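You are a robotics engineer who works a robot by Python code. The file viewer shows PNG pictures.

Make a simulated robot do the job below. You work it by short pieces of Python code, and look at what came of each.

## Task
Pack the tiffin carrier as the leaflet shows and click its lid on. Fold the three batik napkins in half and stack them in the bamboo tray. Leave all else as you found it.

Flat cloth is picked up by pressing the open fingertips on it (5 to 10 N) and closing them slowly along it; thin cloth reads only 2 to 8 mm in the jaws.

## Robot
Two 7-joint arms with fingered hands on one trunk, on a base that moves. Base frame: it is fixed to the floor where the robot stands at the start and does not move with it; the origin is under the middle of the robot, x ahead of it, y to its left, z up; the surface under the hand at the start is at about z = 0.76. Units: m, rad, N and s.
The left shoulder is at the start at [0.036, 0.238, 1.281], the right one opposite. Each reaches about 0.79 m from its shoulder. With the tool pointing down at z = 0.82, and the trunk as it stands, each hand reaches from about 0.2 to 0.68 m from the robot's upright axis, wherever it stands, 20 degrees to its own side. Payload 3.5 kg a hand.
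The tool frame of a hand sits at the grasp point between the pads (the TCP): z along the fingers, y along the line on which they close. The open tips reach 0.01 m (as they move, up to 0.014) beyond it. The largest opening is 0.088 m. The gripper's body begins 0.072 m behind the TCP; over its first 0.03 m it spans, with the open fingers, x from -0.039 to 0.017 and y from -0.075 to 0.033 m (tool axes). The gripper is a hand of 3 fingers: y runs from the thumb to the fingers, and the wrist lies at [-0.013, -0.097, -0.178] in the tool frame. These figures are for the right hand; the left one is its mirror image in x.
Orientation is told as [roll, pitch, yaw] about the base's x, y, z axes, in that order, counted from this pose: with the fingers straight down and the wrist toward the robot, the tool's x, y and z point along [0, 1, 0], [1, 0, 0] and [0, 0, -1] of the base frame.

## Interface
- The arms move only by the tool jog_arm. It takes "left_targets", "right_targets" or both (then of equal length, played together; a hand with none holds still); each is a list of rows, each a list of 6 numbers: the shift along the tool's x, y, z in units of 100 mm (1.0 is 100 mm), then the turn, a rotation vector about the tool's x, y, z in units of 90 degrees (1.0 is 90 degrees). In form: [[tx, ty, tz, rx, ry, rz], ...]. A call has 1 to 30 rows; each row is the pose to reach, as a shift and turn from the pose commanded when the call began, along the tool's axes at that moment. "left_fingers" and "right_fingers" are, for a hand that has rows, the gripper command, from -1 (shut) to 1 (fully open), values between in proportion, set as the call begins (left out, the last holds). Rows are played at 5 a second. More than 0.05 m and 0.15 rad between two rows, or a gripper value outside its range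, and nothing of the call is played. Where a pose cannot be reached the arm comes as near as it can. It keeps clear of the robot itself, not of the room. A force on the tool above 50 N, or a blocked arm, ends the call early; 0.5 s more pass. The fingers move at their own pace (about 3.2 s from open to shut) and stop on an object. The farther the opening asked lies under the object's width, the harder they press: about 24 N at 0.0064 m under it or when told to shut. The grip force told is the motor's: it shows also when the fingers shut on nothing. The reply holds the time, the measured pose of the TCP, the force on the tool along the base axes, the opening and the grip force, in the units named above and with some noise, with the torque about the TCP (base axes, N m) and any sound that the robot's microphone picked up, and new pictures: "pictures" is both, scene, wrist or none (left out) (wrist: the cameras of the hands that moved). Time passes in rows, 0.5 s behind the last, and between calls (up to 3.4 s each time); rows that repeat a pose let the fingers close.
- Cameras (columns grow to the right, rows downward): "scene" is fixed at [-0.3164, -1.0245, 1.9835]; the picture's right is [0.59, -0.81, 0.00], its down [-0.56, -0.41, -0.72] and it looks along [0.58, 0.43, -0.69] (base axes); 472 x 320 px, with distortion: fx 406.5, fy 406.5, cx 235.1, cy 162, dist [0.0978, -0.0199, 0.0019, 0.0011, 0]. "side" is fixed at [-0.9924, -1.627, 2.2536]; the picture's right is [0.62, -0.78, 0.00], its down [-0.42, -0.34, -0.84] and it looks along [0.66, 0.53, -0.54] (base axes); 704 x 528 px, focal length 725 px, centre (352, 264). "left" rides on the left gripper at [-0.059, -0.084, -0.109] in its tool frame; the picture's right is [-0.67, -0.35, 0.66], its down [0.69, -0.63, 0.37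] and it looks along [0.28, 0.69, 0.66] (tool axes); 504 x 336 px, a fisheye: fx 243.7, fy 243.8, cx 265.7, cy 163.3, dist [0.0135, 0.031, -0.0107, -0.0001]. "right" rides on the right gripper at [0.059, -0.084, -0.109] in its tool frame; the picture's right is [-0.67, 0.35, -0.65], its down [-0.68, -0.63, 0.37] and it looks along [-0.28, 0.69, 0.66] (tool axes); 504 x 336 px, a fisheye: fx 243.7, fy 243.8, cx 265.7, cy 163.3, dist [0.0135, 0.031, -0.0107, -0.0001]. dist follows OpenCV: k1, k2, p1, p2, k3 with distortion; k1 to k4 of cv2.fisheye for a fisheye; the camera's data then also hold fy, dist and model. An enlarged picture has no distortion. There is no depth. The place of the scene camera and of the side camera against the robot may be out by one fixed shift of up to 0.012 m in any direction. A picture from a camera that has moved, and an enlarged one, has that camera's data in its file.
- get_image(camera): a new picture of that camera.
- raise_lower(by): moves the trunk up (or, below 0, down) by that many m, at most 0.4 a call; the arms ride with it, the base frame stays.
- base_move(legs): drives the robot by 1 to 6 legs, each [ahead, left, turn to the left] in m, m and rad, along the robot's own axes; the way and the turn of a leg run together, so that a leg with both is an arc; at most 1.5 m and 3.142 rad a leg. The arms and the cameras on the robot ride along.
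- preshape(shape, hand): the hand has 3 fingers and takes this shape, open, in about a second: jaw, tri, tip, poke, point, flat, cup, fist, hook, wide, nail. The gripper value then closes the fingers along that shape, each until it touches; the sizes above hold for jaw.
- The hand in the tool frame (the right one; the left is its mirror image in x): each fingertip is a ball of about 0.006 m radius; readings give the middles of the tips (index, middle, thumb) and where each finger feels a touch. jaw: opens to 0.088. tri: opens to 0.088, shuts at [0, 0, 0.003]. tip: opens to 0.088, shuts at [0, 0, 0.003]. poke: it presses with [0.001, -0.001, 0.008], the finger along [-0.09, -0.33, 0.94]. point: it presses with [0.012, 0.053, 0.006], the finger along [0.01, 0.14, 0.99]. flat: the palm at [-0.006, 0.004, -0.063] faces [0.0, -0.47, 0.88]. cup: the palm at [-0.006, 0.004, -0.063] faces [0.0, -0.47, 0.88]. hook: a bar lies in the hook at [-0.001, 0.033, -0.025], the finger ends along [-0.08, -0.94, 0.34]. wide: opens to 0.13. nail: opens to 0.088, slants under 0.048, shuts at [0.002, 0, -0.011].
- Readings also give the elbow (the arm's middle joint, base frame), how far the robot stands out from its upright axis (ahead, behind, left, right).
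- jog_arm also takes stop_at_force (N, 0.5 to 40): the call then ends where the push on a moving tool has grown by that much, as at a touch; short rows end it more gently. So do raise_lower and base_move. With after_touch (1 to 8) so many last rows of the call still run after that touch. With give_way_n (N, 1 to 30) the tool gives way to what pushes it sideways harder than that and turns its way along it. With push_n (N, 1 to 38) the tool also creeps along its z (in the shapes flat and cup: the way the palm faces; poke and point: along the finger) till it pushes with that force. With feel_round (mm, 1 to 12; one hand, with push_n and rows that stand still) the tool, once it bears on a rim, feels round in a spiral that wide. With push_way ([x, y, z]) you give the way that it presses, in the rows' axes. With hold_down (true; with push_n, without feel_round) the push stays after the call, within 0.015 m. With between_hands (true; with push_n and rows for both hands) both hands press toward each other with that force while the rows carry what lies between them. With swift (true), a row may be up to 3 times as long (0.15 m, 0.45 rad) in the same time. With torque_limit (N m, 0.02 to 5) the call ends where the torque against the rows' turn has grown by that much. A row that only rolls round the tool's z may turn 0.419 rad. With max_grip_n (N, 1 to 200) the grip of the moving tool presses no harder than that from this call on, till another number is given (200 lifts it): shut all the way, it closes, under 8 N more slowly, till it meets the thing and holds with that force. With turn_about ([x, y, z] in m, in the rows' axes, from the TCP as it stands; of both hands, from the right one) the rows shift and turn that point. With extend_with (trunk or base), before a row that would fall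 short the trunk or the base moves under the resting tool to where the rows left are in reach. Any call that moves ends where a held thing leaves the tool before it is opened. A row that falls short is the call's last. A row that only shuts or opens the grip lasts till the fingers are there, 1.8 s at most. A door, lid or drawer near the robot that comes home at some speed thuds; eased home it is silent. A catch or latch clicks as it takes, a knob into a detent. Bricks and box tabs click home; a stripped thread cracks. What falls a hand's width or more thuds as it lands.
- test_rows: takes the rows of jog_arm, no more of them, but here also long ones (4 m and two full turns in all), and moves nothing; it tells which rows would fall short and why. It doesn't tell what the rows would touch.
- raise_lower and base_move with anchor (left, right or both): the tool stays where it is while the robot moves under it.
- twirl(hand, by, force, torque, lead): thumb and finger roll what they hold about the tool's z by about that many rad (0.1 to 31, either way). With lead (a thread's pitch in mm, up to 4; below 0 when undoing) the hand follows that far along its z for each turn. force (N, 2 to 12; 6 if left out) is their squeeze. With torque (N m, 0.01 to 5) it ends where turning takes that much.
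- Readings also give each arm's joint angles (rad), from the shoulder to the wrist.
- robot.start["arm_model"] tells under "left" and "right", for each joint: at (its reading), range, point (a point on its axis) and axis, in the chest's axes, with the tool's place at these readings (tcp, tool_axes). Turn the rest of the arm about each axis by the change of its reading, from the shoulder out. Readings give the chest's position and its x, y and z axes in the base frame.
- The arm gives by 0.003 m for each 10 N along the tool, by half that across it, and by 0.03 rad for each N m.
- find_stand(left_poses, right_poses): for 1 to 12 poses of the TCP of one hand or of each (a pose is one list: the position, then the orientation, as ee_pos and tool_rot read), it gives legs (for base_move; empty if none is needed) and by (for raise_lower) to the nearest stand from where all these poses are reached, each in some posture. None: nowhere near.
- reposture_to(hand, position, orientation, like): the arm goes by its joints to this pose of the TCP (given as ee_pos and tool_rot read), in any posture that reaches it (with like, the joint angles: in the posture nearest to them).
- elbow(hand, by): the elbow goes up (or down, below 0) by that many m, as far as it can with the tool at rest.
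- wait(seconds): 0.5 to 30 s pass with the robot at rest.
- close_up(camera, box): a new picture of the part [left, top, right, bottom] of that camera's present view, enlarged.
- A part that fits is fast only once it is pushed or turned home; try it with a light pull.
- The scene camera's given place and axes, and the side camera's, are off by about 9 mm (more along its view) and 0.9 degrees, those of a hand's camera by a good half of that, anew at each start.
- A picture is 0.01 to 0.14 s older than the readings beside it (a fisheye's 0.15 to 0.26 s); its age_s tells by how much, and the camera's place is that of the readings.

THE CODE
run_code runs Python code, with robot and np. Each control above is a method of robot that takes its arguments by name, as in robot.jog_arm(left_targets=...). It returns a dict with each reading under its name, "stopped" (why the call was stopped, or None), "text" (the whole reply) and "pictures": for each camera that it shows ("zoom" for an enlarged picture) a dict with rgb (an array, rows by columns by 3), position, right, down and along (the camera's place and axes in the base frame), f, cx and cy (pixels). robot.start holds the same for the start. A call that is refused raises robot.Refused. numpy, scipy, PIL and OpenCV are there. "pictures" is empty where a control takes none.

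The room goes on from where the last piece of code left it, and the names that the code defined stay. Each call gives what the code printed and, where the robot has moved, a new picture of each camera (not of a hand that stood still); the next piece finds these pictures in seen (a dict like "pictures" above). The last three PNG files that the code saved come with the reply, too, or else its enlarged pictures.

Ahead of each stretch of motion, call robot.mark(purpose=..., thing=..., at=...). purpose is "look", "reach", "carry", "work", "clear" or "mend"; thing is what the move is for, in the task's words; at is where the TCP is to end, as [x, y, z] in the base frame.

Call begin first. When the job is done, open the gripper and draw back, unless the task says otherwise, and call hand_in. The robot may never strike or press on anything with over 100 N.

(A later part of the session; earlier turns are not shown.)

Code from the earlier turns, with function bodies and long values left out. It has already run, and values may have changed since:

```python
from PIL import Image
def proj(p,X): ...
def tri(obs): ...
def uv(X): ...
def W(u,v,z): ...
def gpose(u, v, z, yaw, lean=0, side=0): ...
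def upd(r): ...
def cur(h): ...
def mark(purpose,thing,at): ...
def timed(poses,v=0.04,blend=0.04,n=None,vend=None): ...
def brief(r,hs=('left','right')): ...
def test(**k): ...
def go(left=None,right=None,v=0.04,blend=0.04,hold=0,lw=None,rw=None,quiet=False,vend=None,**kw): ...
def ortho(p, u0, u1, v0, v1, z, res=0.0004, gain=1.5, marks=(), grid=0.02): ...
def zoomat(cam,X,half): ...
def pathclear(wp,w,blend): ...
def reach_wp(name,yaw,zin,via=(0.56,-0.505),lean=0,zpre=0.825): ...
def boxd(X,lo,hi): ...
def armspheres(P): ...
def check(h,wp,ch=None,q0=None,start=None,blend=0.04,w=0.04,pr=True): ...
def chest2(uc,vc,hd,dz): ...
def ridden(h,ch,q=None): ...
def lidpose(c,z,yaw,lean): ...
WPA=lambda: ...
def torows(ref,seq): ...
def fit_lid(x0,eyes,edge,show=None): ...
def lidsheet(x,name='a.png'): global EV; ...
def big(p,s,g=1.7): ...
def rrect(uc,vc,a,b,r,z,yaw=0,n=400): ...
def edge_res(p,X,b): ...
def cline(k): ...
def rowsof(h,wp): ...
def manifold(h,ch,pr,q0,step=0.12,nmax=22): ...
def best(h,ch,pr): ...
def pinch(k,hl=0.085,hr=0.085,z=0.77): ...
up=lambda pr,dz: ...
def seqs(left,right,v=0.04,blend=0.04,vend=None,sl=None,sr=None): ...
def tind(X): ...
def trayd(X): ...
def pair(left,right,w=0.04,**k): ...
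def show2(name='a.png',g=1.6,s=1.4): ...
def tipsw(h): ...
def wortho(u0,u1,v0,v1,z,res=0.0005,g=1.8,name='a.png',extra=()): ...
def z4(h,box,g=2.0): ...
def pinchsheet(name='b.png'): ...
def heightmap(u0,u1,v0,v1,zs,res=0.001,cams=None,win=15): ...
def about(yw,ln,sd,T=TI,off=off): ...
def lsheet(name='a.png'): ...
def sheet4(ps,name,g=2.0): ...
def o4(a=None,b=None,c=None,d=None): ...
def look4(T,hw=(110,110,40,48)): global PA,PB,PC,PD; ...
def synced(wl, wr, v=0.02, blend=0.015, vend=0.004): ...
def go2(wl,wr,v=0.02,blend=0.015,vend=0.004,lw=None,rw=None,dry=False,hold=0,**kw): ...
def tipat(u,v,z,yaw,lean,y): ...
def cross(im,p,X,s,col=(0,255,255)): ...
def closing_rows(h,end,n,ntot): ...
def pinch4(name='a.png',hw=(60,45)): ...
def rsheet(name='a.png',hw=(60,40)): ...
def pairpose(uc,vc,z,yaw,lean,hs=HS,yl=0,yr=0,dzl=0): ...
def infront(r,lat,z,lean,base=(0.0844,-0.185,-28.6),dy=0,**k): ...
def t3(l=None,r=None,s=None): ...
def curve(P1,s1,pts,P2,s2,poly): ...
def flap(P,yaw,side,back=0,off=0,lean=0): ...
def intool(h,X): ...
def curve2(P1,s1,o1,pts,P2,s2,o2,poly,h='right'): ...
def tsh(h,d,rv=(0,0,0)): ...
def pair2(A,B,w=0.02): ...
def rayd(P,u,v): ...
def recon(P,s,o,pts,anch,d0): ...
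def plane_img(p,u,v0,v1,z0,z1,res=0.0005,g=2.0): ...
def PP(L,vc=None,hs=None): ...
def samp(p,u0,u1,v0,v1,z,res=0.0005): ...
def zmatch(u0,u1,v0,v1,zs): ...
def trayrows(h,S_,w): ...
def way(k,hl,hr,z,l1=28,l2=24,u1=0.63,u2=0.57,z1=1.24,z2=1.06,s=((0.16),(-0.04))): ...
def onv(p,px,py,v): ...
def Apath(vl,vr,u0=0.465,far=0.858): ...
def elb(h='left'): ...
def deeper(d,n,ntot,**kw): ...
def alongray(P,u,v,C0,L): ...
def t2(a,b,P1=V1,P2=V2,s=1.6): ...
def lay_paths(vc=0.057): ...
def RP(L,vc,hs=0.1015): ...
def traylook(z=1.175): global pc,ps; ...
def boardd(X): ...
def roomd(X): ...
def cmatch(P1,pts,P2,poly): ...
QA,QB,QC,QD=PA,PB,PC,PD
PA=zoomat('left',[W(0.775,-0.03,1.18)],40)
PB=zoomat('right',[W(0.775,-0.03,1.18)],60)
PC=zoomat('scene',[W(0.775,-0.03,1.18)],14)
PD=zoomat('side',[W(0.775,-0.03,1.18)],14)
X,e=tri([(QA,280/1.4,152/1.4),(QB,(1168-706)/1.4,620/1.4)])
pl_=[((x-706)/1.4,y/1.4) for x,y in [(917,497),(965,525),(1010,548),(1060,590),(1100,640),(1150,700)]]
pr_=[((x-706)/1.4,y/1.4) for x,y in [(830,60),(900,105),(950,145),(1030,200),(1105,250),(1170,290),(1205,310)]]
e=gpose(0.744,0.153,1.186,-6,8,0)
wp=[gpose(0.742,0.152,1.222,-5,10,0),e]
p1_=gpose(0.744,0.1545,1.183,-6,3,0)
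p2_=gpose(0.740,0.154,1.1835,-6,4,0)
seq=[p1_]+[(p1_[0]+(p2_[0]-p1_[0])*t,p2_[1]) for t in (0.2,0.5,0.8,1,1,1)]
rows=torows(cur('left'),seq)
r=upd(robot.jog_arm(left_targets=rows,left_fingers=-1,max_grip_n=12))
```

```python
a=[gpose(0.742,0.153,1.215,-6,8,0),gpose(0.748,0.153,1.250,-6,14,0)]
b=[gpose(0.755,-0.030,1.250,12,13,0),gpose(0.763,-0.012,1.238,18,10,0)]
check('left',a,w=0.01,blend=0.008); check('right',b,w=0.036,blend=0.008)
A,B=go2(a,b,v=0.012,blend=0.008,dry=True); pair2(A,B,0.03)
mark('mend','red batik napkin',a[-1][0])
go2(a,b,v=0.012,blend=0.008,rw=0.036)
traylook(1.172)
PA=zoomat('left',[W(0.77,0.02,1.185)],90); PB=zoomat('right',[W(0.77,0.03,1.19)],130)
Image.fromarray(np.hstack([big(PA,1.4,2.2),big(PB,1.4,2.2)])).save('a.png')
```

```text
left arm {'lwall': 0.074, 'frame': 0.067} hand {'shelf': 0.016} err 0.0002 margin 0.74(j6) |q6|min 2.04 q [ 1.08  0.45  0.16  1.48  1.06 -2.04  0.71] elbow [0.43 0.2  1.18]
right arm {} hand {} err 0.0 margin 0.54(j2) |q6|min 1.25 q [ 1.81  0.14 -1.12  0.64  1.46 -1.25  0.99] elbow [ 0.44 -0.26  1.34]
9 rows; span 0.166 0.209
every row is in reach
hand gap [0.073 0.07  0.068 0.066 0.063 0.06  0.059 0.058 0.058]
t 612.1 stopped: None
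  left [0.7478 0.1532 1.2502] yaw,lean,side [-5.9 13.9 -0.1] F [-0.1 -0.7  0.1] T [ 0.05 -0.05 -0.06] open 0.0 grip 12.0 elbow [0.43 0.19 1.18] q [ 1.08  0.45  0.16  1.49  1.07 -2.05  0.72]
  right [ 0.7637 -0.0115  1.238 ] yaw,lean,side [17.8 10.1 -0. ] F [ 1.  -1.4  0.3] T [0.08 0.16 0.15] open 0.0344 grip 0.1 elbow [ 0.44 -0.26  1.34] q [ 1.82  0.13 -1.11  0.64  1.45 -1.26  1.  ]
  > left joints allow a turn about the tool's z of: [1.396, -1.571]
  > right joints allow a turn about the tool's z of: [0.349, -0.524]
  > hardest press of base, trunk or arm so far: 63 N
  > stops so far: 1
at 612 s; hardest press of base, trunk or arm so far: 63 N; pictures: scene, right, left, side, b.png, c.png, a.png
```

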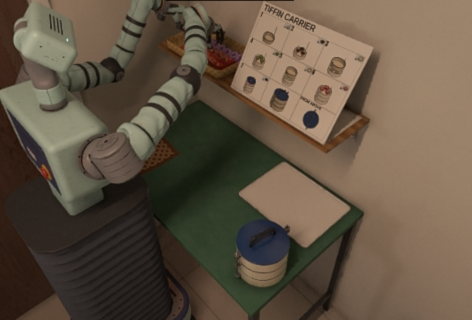

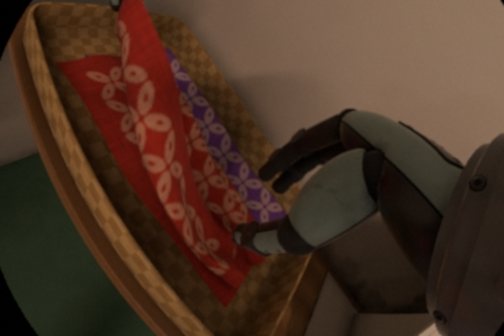

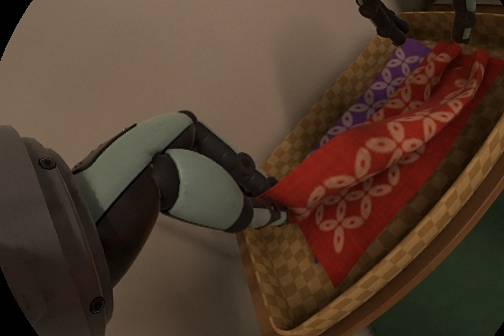

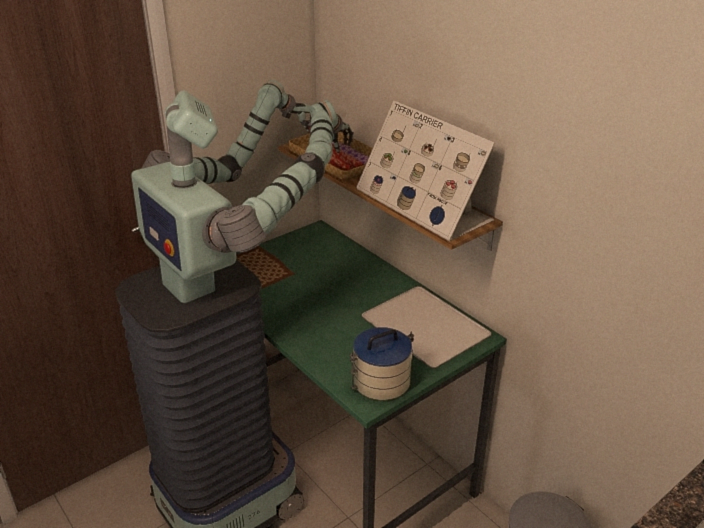

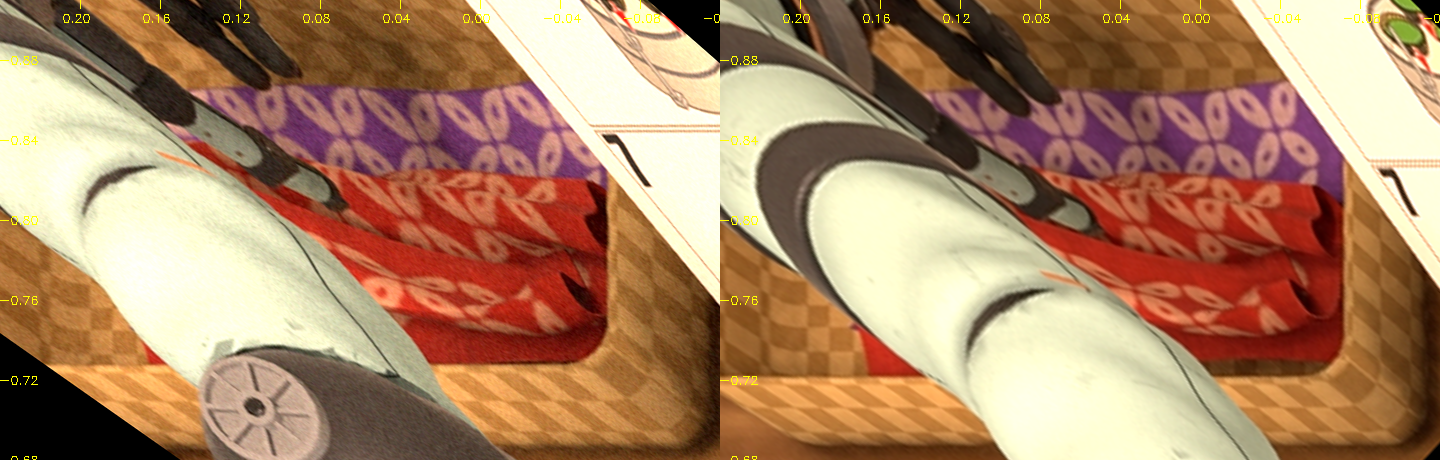

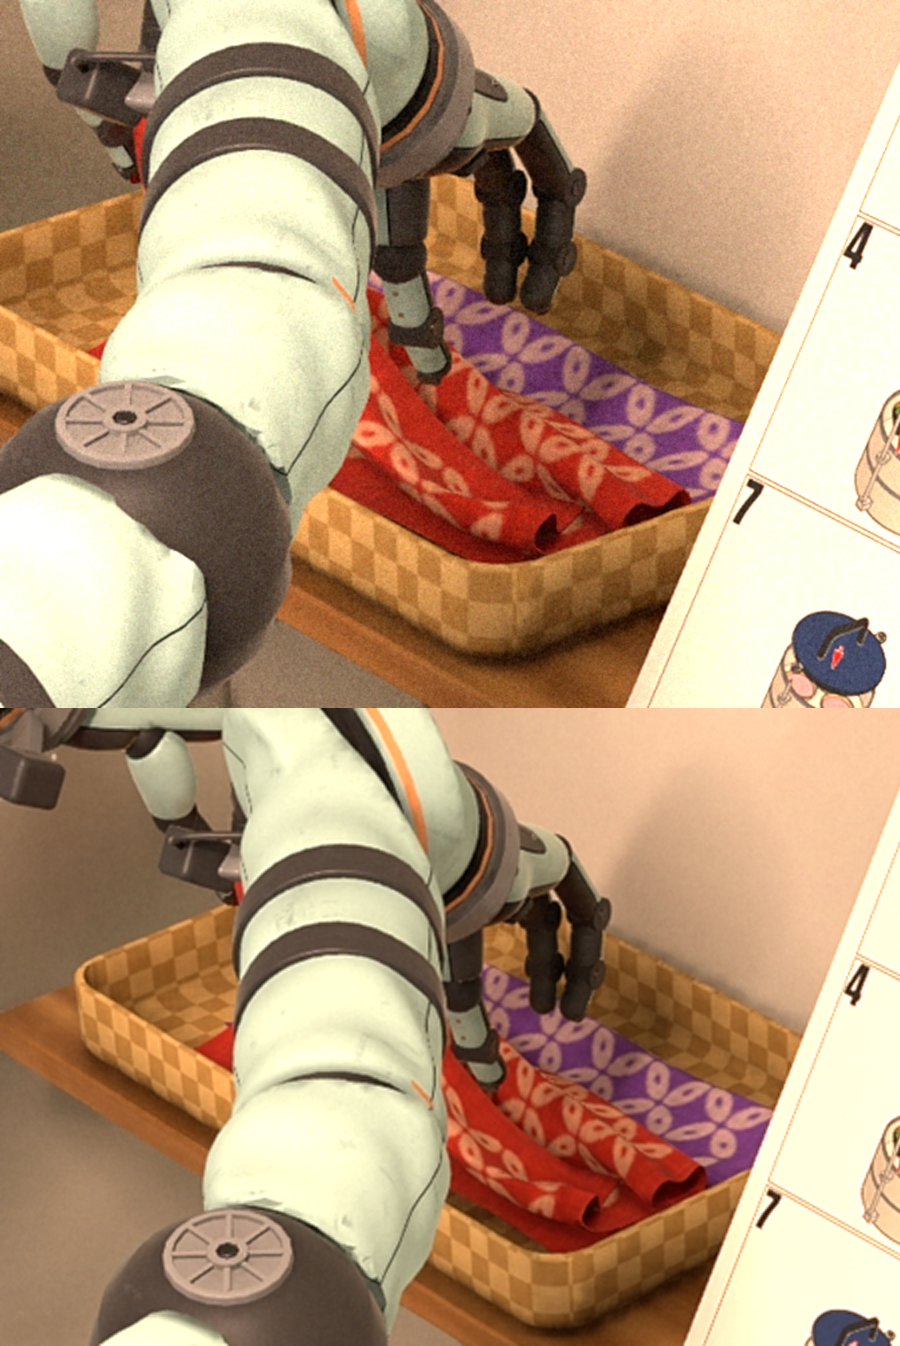

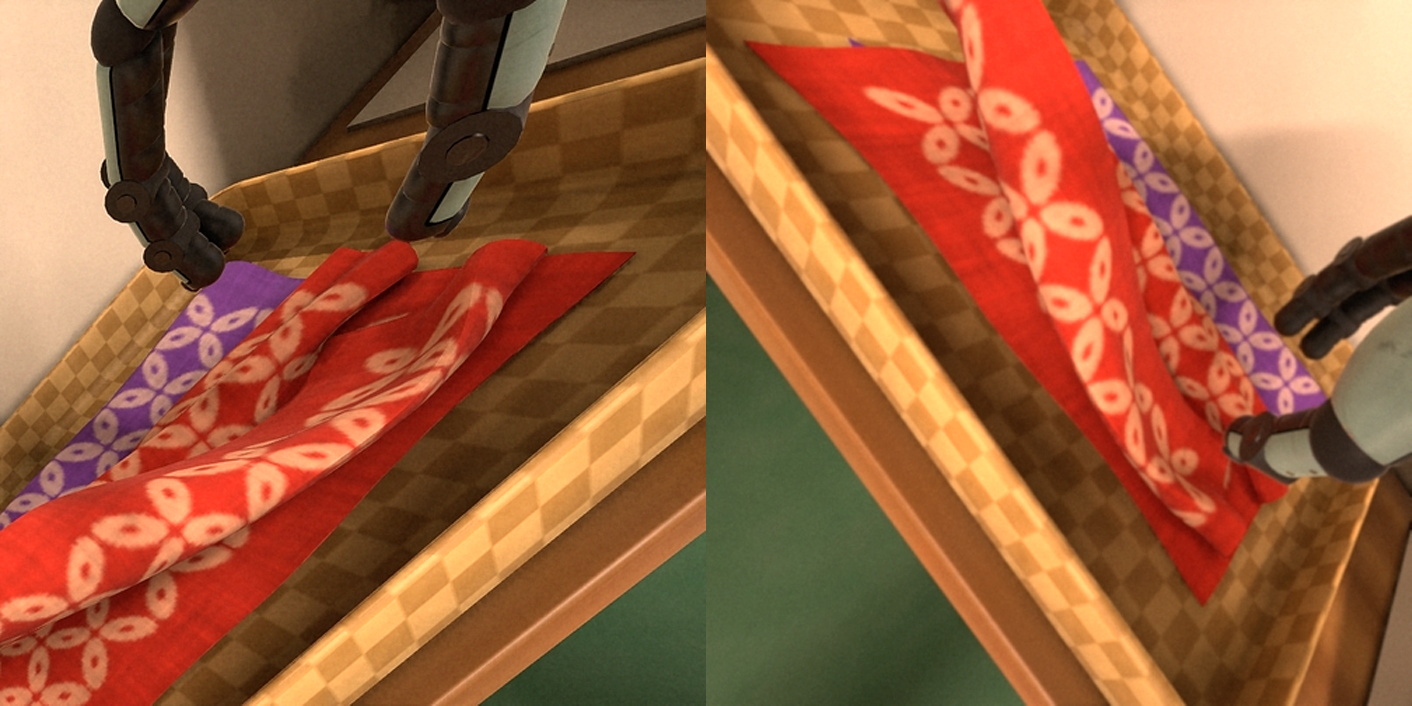

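```python
look4(W(0.768,0.0,1.182),(55,90,16,16))
```

```text
at 612 s; hardest press of base, trunk or arm so far: 63 N; pictures: a.png, b.png
```

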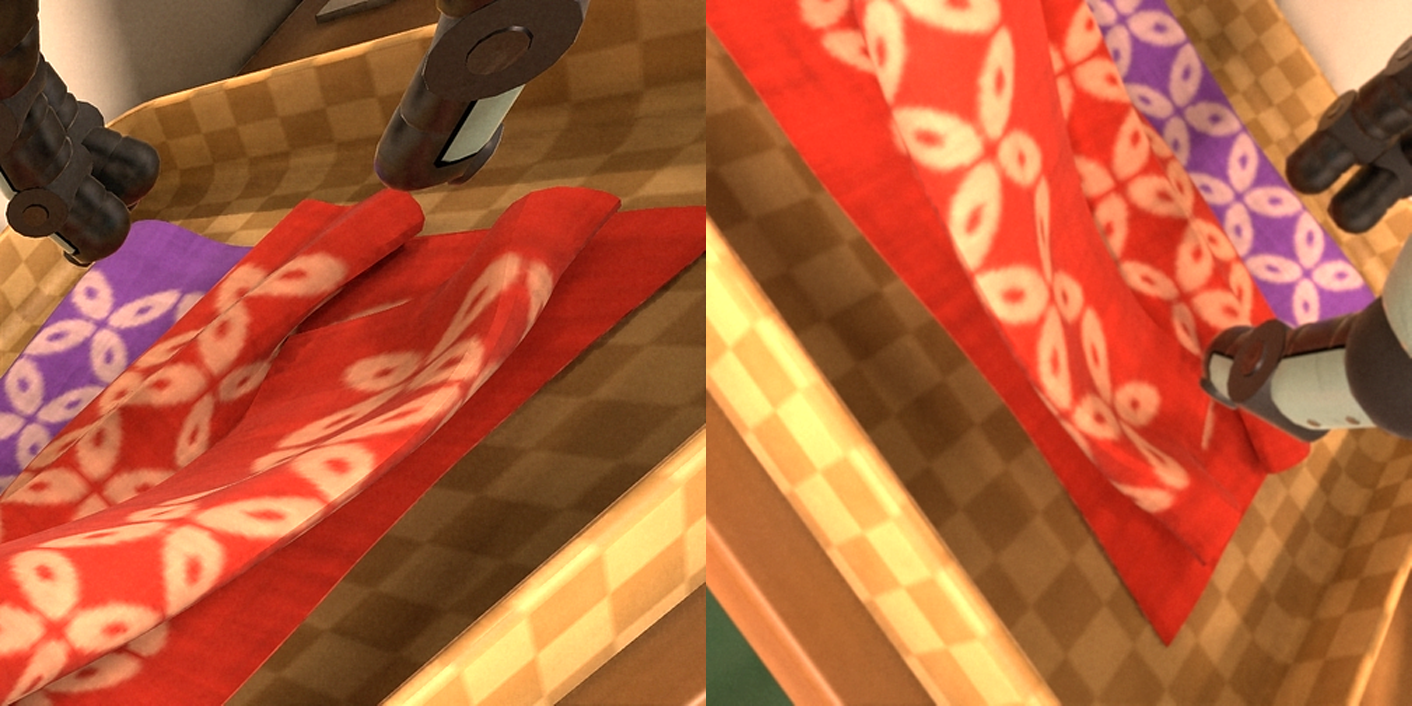

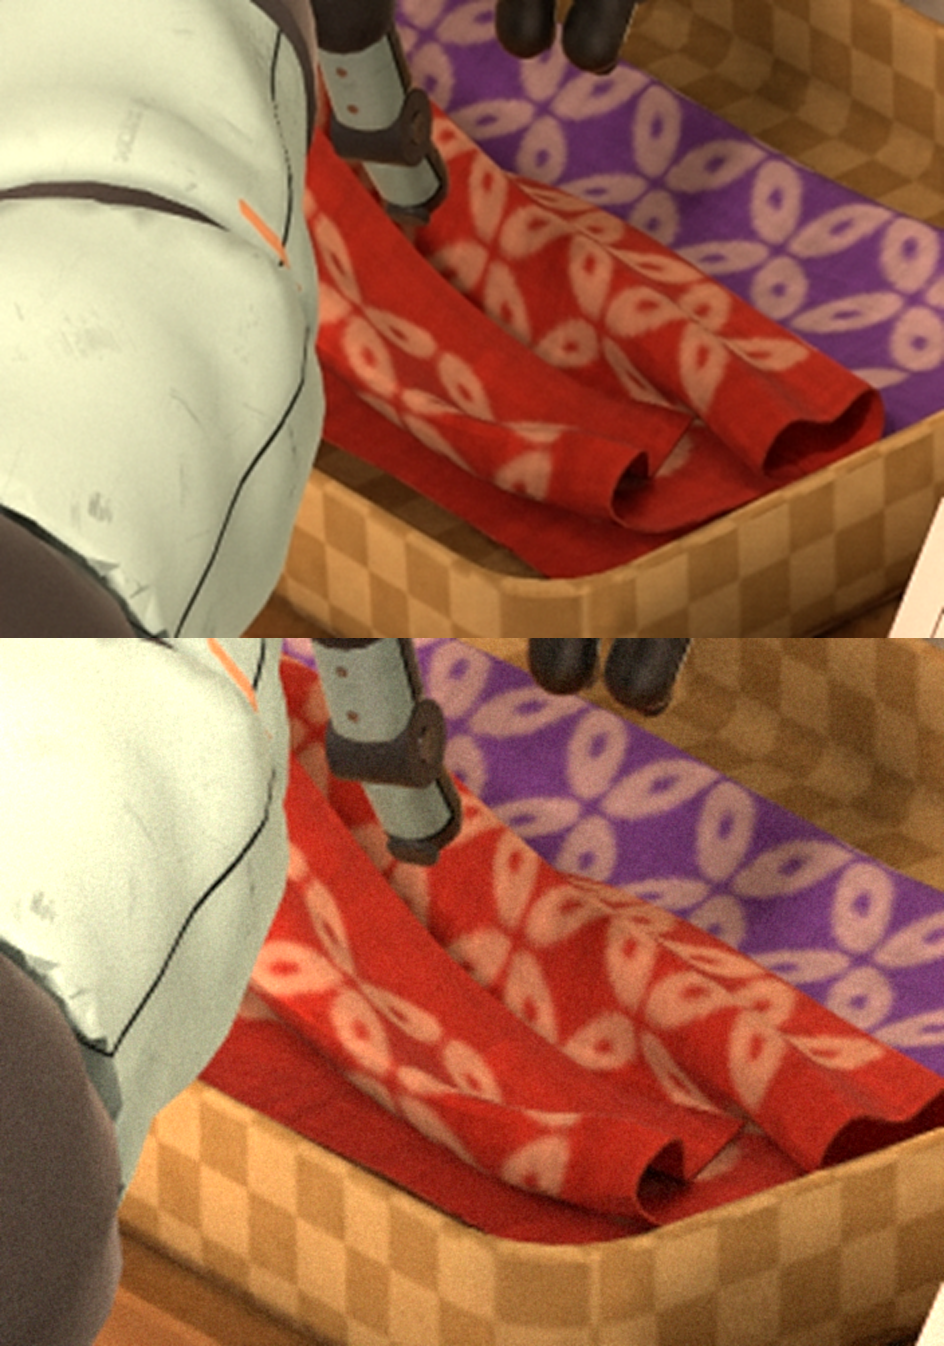

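```python
pr_=[((x-706)/1.4,y/1.4) for x,y in [(1040,0),(1050,60),(1065,150),(1095,220),(1130,290),(1170,340),(1205,380),(1215,405)]]
cmatch(PC,[(x/2,y/2) for x,y in [(330,140),(380,200),(440,275),(500,330),(560,372),(630,400),(693,415)]],PB,pr_)
print('top node a',o4((97,498),(1120,185),(492,255),(515,935)))
print('top node b',o4((218,398),(1180,298),(597,328),(638,1017)))
print('flap r1c2',o4(None,(1052,283),(405,392),(397,1075)))
print('flap r1c3',o4((55,610),(995,148),(358,308),(353,983)))
print('purple',o4((103,325),(1305,275),(770,252),(848,960)))
Xt=W(*tipsw('right')[2]); print([np.round(proj(P,[Xt])[0]*s) for P,s in ((PA,1.4),(PB,1.4),(PC,2),(PD,1.341))], tipsw('right'))
print('thumb',o4((412,155),(1235,360),(408,178),(422,818)))
```

```text
[165.  70.] [0.7688 0.0434 1.2022] 0.0001
[190. 100.] [0.7697 0.0302 1.1945] 0.0
[220. 138.] [0.7628 0.0031 1.1936] 0.0012
[250. 165.] [0.7795 0.006  1.1746] 0.0017
[280. 186.] [0.793  0.0054 1.1601] 0.0012
[315. 200.] [0.8384 0.04   1.1197] 0.0
[346. 208.] [0.8823 0.0719 1.0849] 0.0001
top node a (array([0.7929, 0.0252, 1.1774]), [0.0019, 0.0027, 0.0013, 0.0008])
top node b (array([ 0.7898, -0.0092,  1.1761]), [0.0025, 0.0017, 0.0003, 0.0011])
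flap r1c2 (array([0.7623, 0.0141, 1.1668]), [0.005, 0.0035, 0.0022])
flap r1c3 (array([0.7821, 0.0526, 1.1618]), [0.0039, 0.0008, 0.0042, 0.0017])
purple (array([ 0.8249, -0.023 ,  1.1854]), [0.0047, 0.0064, 0.0027, 0.0037])
[array([441., 131.]), array([531., 374.]), array([421., 175.]), array([427., 172.])] [[ 0.7838  0.0004  1.2379]
 [ 0.7893 -0.013   1.2387]
 [ 0.7409 -0.019   1.2305]]
thumb (array([ 0.7419, -0.0163,  1.2291]), [0.001, 0.0015, 0.0016, 0.0011])
at 612 s; hardest press of base, trunk or arm so far: 63 N; pictures: none, as the robot has not moved
```

```python
pl_=[(x/1.4,y/1.4) for x,y in [(-100,590),(0,545),(100,510),(180,470),(240,420),(285,345),(300,332)]]
cmatch(PC,[(x/2,y/2) for x,y in [(330,140),(380,200),(440,275),(500,330),(560,372),(630,400),(693,415)]],PA,pl_)
print('RT',o4((297,333),None,(693,415),(748,1120)))
print('r1c1',o4((420,370),(1115,405),(500,428),(505,1105)))
print('r1c2',o4((275,460),(1058,318),(440,355),(442,1045)))
print('r1c2b',o4((275,460),(1058,318),(405,392),(397,1075)))
print('BR',o4((706,205),(1170,645),None,None))
ims=[ortho(P,0.71,0.85,-0.09,0.10,1.172,0.0003,2.2,grid=0.02) for P in (PA,PB,PC)]
Image.fromarray(np.hstack(ims)).save('a.png')
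```

```text
[165.  70.] [0.7712 0.0466 1.1998] 0.0001
[190. 100.] [0.7741 0.0358 1.1905] 0.0
[220. 138.] [0.7733 0.0176 1.1824] 0.0
[250. 165.] [0.7747 0.0012 1.1776] 0.0006
[280. 186.] [ 0.7824 -0.0067  1.1688] 0.0005
[315. 200.] [ 0.7896 -0.0181  1.1642] 0.0
[346. 208.] [0.8269 0.0072 1.135 ] 0.0001
RT (array([ 0.7919, -0.0346,  1.1674]), [0.0003, 0.0005, 0.0007])
r1c1 (array([ 0.7554, -0.0198,  1.1747]), [0.0015, 0.002, 0.0017, 0.0011])
r1c2 (array([0.7615, 0.0053, 1.1746]), [0.001, 0.0025, 0.0009, 0.0007])
r1c2b (array([0.7574, 0.0064, 1.1727]), [0.0054, 0.0021, 0.0043, 0.0033])
BR (array([ 0.7441, -0.0702,  1.1623]), [0.0019, 0.0019])
at 612 s; hardest press of base, trunk or arm so far: 63 N; pictures: a.png
```

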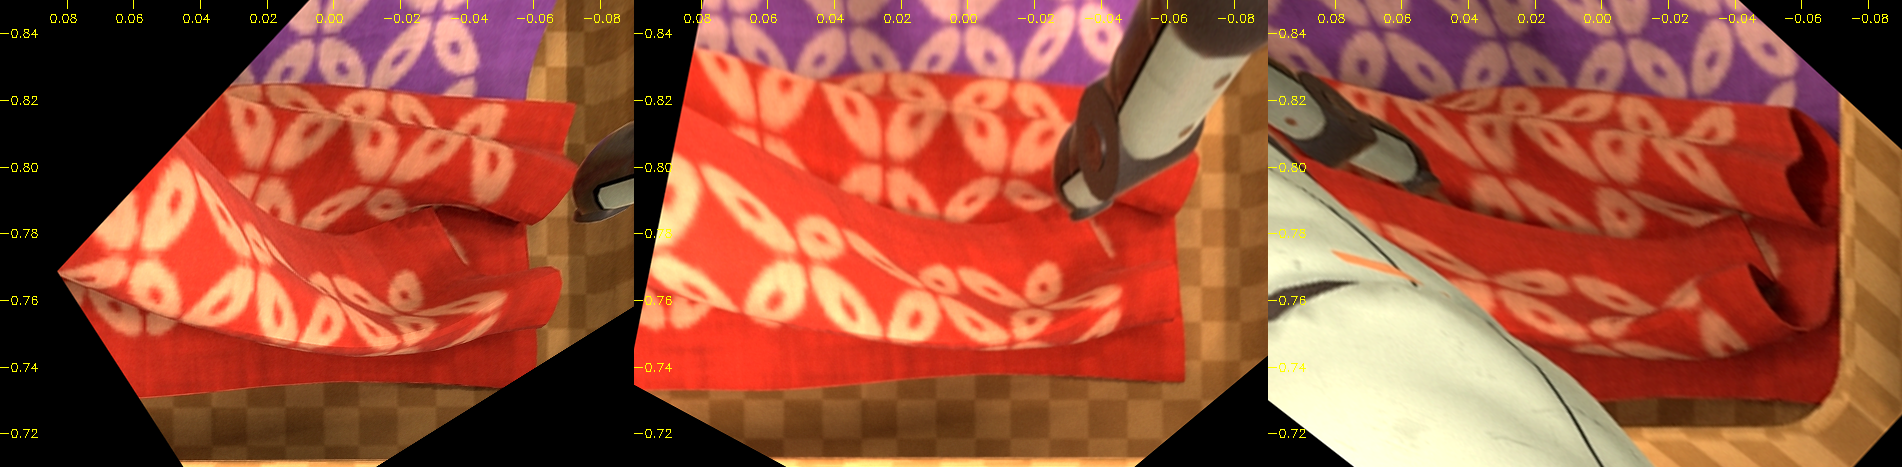

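```python
W1=gpose(0.763,0.030,1.184,30,6,0); W2=gpose(0.753,0.024,1.180,30,5,0); W3=gpose(0.751,-0.038,1.180,15,5,0)
wp=[gpose(0.764,0.018,1.222,27,7,0),W1]
test(right=wp+[W2,W3]); check('right',wp+[W2,W3],w=0.044,blend=0.005)
B=timed([cur('right')]+wp+[W2,W3],0.02,0.005); pair2([cur('left')]*len(B),B,0.04); print(trayrows('right',B,0.044))
```

```text
9 rows; right hand would fall short: row 3, 4 (row 3: the arm would meet the robot's body; short by 0.013 m and 0.052 rad; another posture of the arm reaches the last pose; with extend_with the robot looks for a place from which the rows are in reach)
right fingertips at the last pose, as now bent (base frame): [[0.749, -0.187, 1.178], [0.751, -0.201, 1.179], [0.702, -0.195, 1.175]]
right arm {} hand {'shelf': 0.006} err 0.6633 margin 0.01(j5) |q6|min 1.06 q [ 1.46 -0.32  0.34  0.82  0.18 -1.63  0.65] elbow [ 0.41 -0.2   1.23]
hand gap [0.056 0.053 0.049 0.049 0.054 0.061 0.068 0.074 0.081 0.085 0.087]
[0.043 0.041 0.038 0.032 0.026 0.014 0.013 0.011 0.01  0.009 0.009]
at 612 s; hardest press of base, trunk or arm so far: 63 N; pictures: scene, side
```

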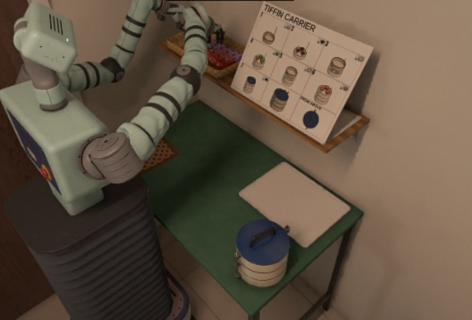

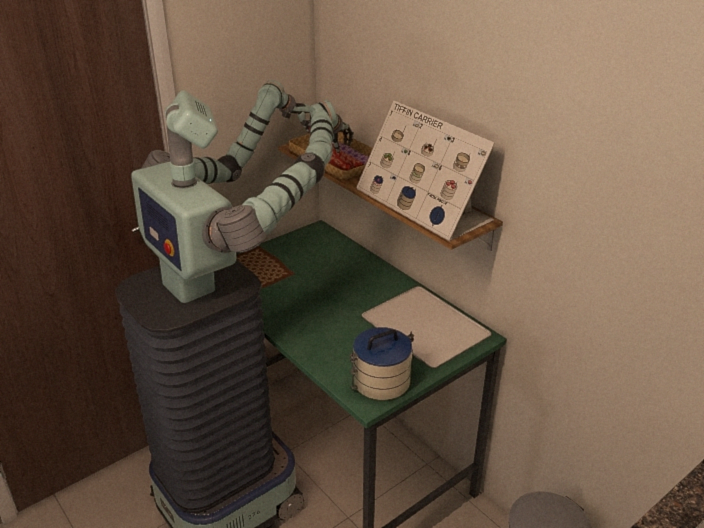

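```python
for yw,ln,sd in ((30,10,0),(30,12,0),(25,8,6),(20,8,8),(20,10,5),(35,10,0),(15,12,5),(30,6,8)):
    e=gpose(0.762,0.030,1.185,yw,ln,sd)
    print(yw,ln,sd,robot.test_rows(right_targets=torows(cur('right'),timed([cur('right'),gpose(0.763,0.018,1.222,yw-2,ln+1,sd),e],0.015,0.01)))['text'].split('\n')[0][:90],end=' ')
    check('right',[gpose(0.763,0.018,1.222,yw-2,ln+1,sd),e],w=0.044,blend=0.01)
```

```text
30 10 0 every row is in reach right arm {} hand {'shelf': 0.008} err 0.0001 margin 0.30(j4) |q6|min 1.03 q [ 1.78 -0.05 -1.04  0.34  1.5  -1.03  0.54] elbow [ 0.43 -0.21  1.32]
30 12 0 every row is in reach right arm {} hand {'shelf': 0.007} err 0.0001 margin 0.42(j2) |q6|min 1.01 q [ 1.74  0.02 -1.09  0.51  1.43 -1.01  0.65] elbow [ 0.44 -0.23  1.31]
25 8 6 right hand would fall short: row 6, 7 (row 6: the arm is stretched; short by 0.011 m and 0 right arm {} hand {'shelf': 0.009} err 0.0015 margin 0.16(j4) |q6|min 1.03 q [ 1.81 -0.1  -1.    0.19  1.57 -1.03  0.53] elbow [ 0.42 -0.2   1.32]
20 8 8 every row is in reach right arm {} hand {'shelf': 0.009} err 0.0002 margin 0.21(j4) |q6|min 1.04 q [ 1.8  -0.08 -1.02  0.25  1.52 -1.04  0.69] elbow [ 0.42 -0.2   1.32]
20 10 5 every row is in reach right arm {} hand {'shelf': 0.008} err 0.0001 margin 0.38(j2) |q6|min 1.06 q [ 1.77 -0.02 -1.1   0.43  1.43 -1.06  0.84] elbow [ 0.43 -0.22  1.32]
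35 10 0 every row is in reach right arm {} hand {'shelf': 0.008} err 0.0002 margin 0.22(j4) |q6|min 1.01 q [ 1.78 -0.07 -0.98  0.26  1.57 -1.01  0.34] elbow [ 0.42 -0.21  1.32]
15 12 5 every row is in reach right arm {} hand {'shelf': 0.007} err 0.0001 margin 0.42(j2) |q6|min 1.08 q [ 1.76  0.01 -1.16  0.54  1.34 -1.08  1.06] elbow [ 0.44 -0.23  1.31]
30 6 8 right hand would fall short: row 5, 6, 7, 8, 9 (row 5: the arm is stretched; short by 0.00 right arm {} hand {'shelf': 0.01} err 0.0142 margin 0.01(j4) |q6|min 1.05 q [ 1.83 -0.14 -0.91  0.05  1.69 -1.05  0.3 ] elbow [ 0.41 -0.19  1.33]
at 612 s; hardest press of base, trunk or arm so far: 63 N; pictures: scene, side
```

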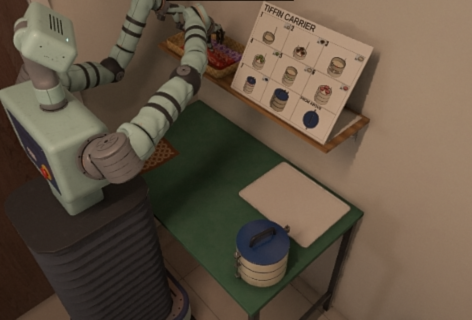

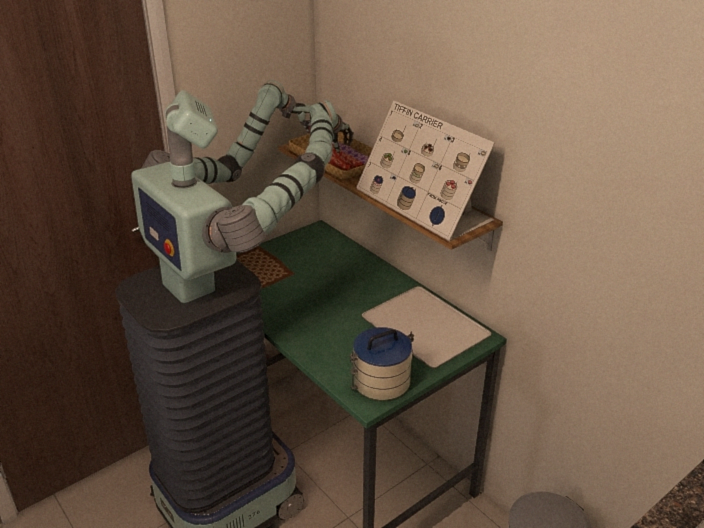

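```python
W1=gpose(0.763,0.033,1.183,25,12,0)
wp=[gpose(0.764,0.022,1.220,23,12,0),W1]
test(right=wp)
mark('mend','red batik napkin',W1[0])
go(right=wp,v=0.015,blend=0.012,rw=0.044,vend=0.003)
print(tipsw('right'))
look4(W(0.765,0.02,1.182),(60,90,16,16))
```

```text
6 rows; every row is in reach
right fingertips at the last pose, as now bent (base frame): [[0.774, -0.116, 1.184], [0.778, -0.13, 1.185], [0.73, -0.132, 1.175]]
t 614.7 stopped: None
  right [0.7626 0.0333 1.1836] yaw,lean,side [24.9 11.7  0.1] F [1.  0.6 1.6] T [-0.23  0.28  0.05] open 0.0424 grip 0.2 elbow [ 0.43 -0.22  1.31] q [ 1.76 -0.02 -1.1   0.46  1.38 -1.04  0.78]
  > right joints allow a turn about the tool's z of: [0.175, -0.175]
  > hardest press of base, trunk or arm so far: 63 N
  > stops so far: 1
[[0.7865 0.05   1.1854]
 [0.7916 0.0365 1.187 ]
 [0.7396 0.0218 1.1749]]
at 615 s; hardest press of base, trunk or arm so far: 63 N; pictures: scene, right, side, a.png, b.png
```

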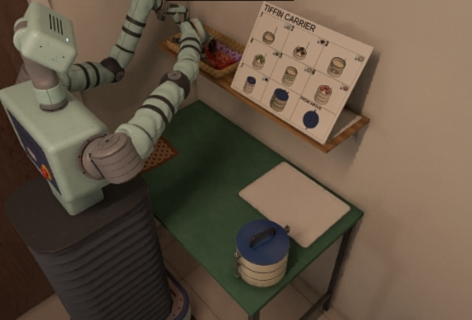

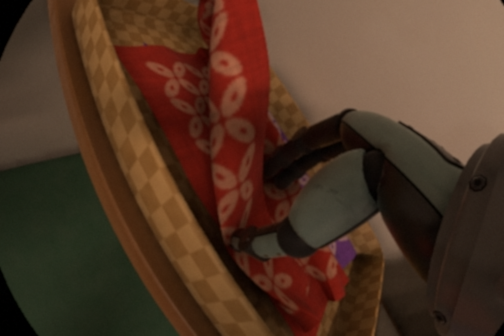

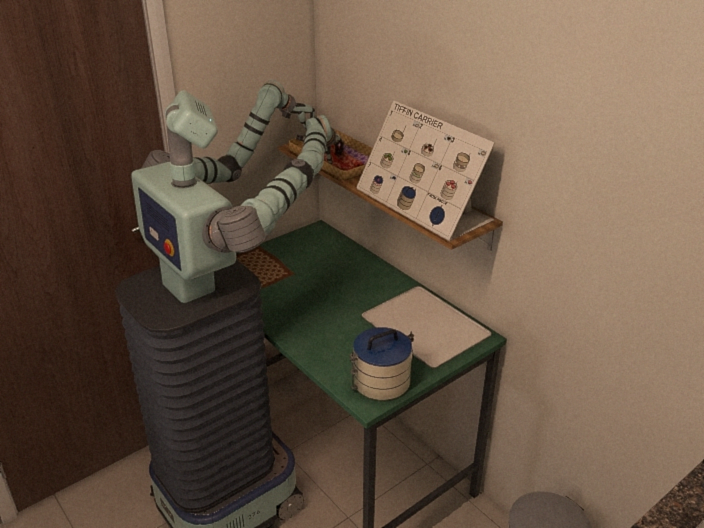

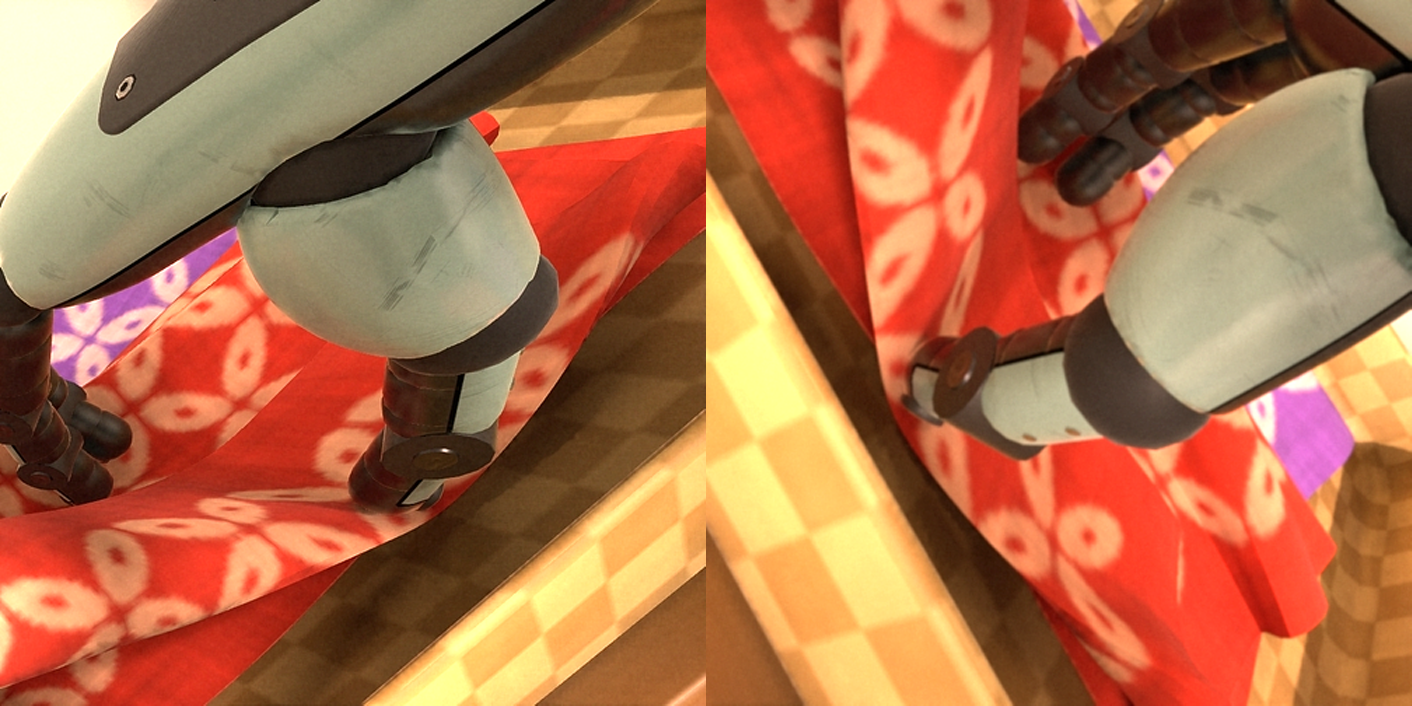

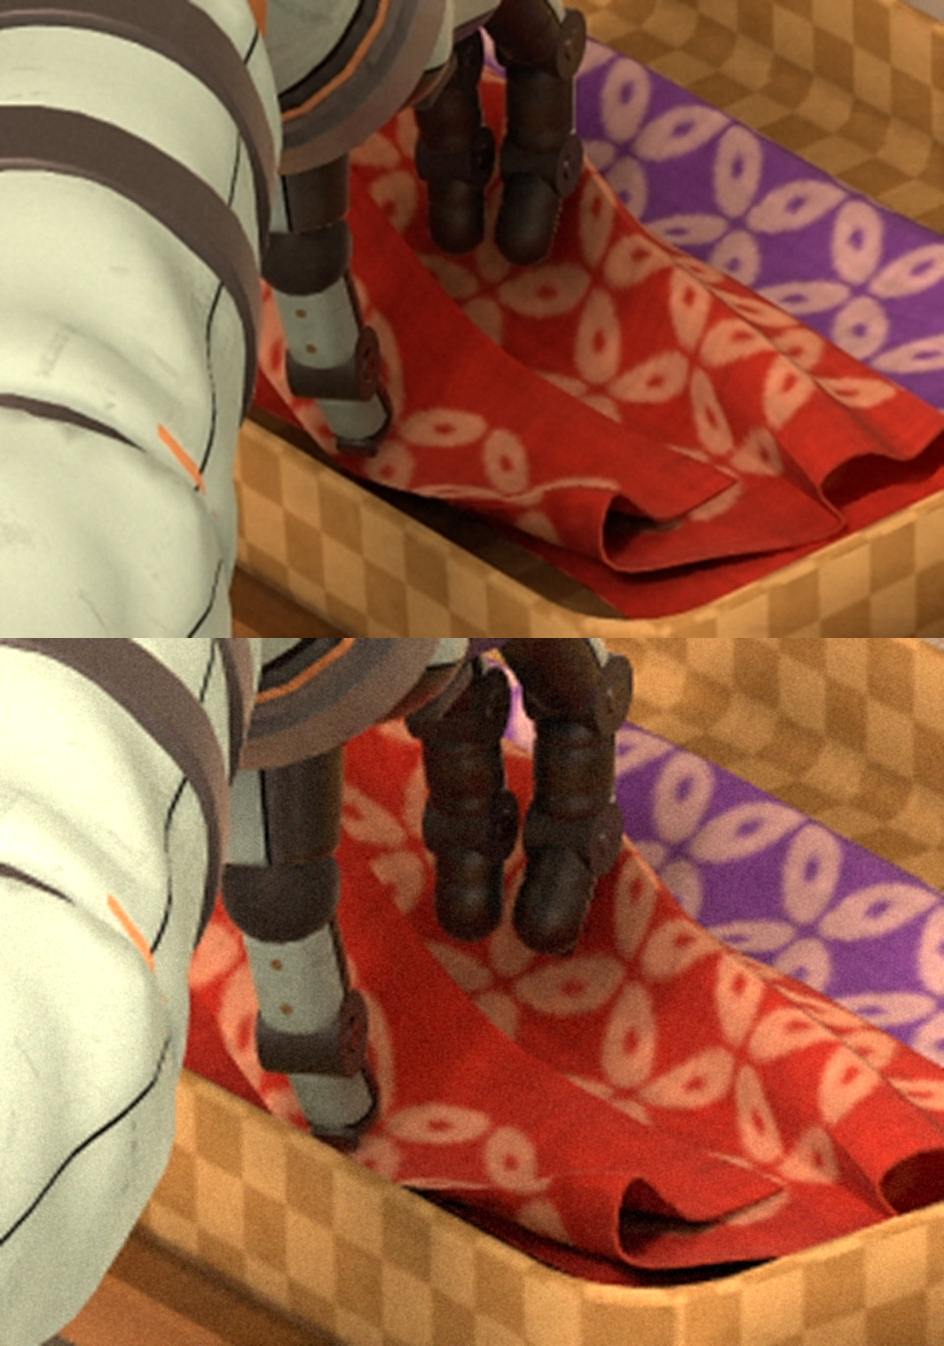

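```python
a=[gpose(0.752,0.153,1.258,-6,16,0),gpose(0.778,0.150,1.300,-6,24,0)]
b=[gpose(0.763,0.022,1.212,24,12,0),gpose(0.768,-0.005,1.236,20,12,0)]
check('left',a,w=0.01,blend=0.008); check('right',b,w=0.044,blend=0.008)
A,B=go2(a,b,v=0.012,blend=0.008,dry=True); pair2(A,B,0.03)
mark('mend','red batik napkin',a[-1][0])
go2(a,b,v=0.012,blend=0.008)
look4(W(0.772,0.01,1.188),(55,100,18,18))
```

```text
left arm {'lwall': 0.072, 'frame': 0.066} hand {} err 0.0001 margin 0.85(j6) |q6|min 1.80 q [ 1.15  0.47  0.14  1.42  0.95 -1.8   0.6 ] elbow [0.44 0.2  1.2 ]
right arm {} hand {'shelf': 0.011} err 0.0001 margin 0.39(j2) |q6|min 1.05 q [ 1.79  0.13 -1.09  0.63  1.41 -1.2   0.93] elbow [ 0.44 -0.26  1.34]
9 rows; span 0.138 0.168
every row is in reach
hand gap [0.052 0.05  0.048 0.05  0.053 0.057 0.059 0.061 0.062]
t 617.4 stopped: None
  left [0.7779 0.1503 1.3002] yaw,lean,side [-6.  24.3  0.1] F [-0.5  0.6 -0.2] T [-0.11 -0.12 -0.15] open 0.0 grip 12.6 elbow [0.44 0.2  1.2 ] q [ 1.14  0.48  0.14  1.43  0.96 -1.8   0.6 ]
  right [ 0.7679 -0.0054  1.2359] yaw,lean,side [20.3 11.9  0.1] F [ 0.5  1.3 -1.7] T [-0.09 -0.02 -0.14] open 0.0424 grip 0.0 elbow [ 0.44 -0.26  1.34] q [ 1.82  0.14 -1.17  0.64  1.47 -1.17  0.94]
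  > left joints allow a turn about the tool's z of: [1.222, -1.92]
  > right joints allow a turn about the tool's z of: [0.349, -0.524]
  > hardest press of base, trunk or arm so far: 63 N
  > stops so far: 1
at 617 s; hardest press of base, trunk or arm so far: 63 N; pictures: scene, right, left, side, a.png, b.png
```

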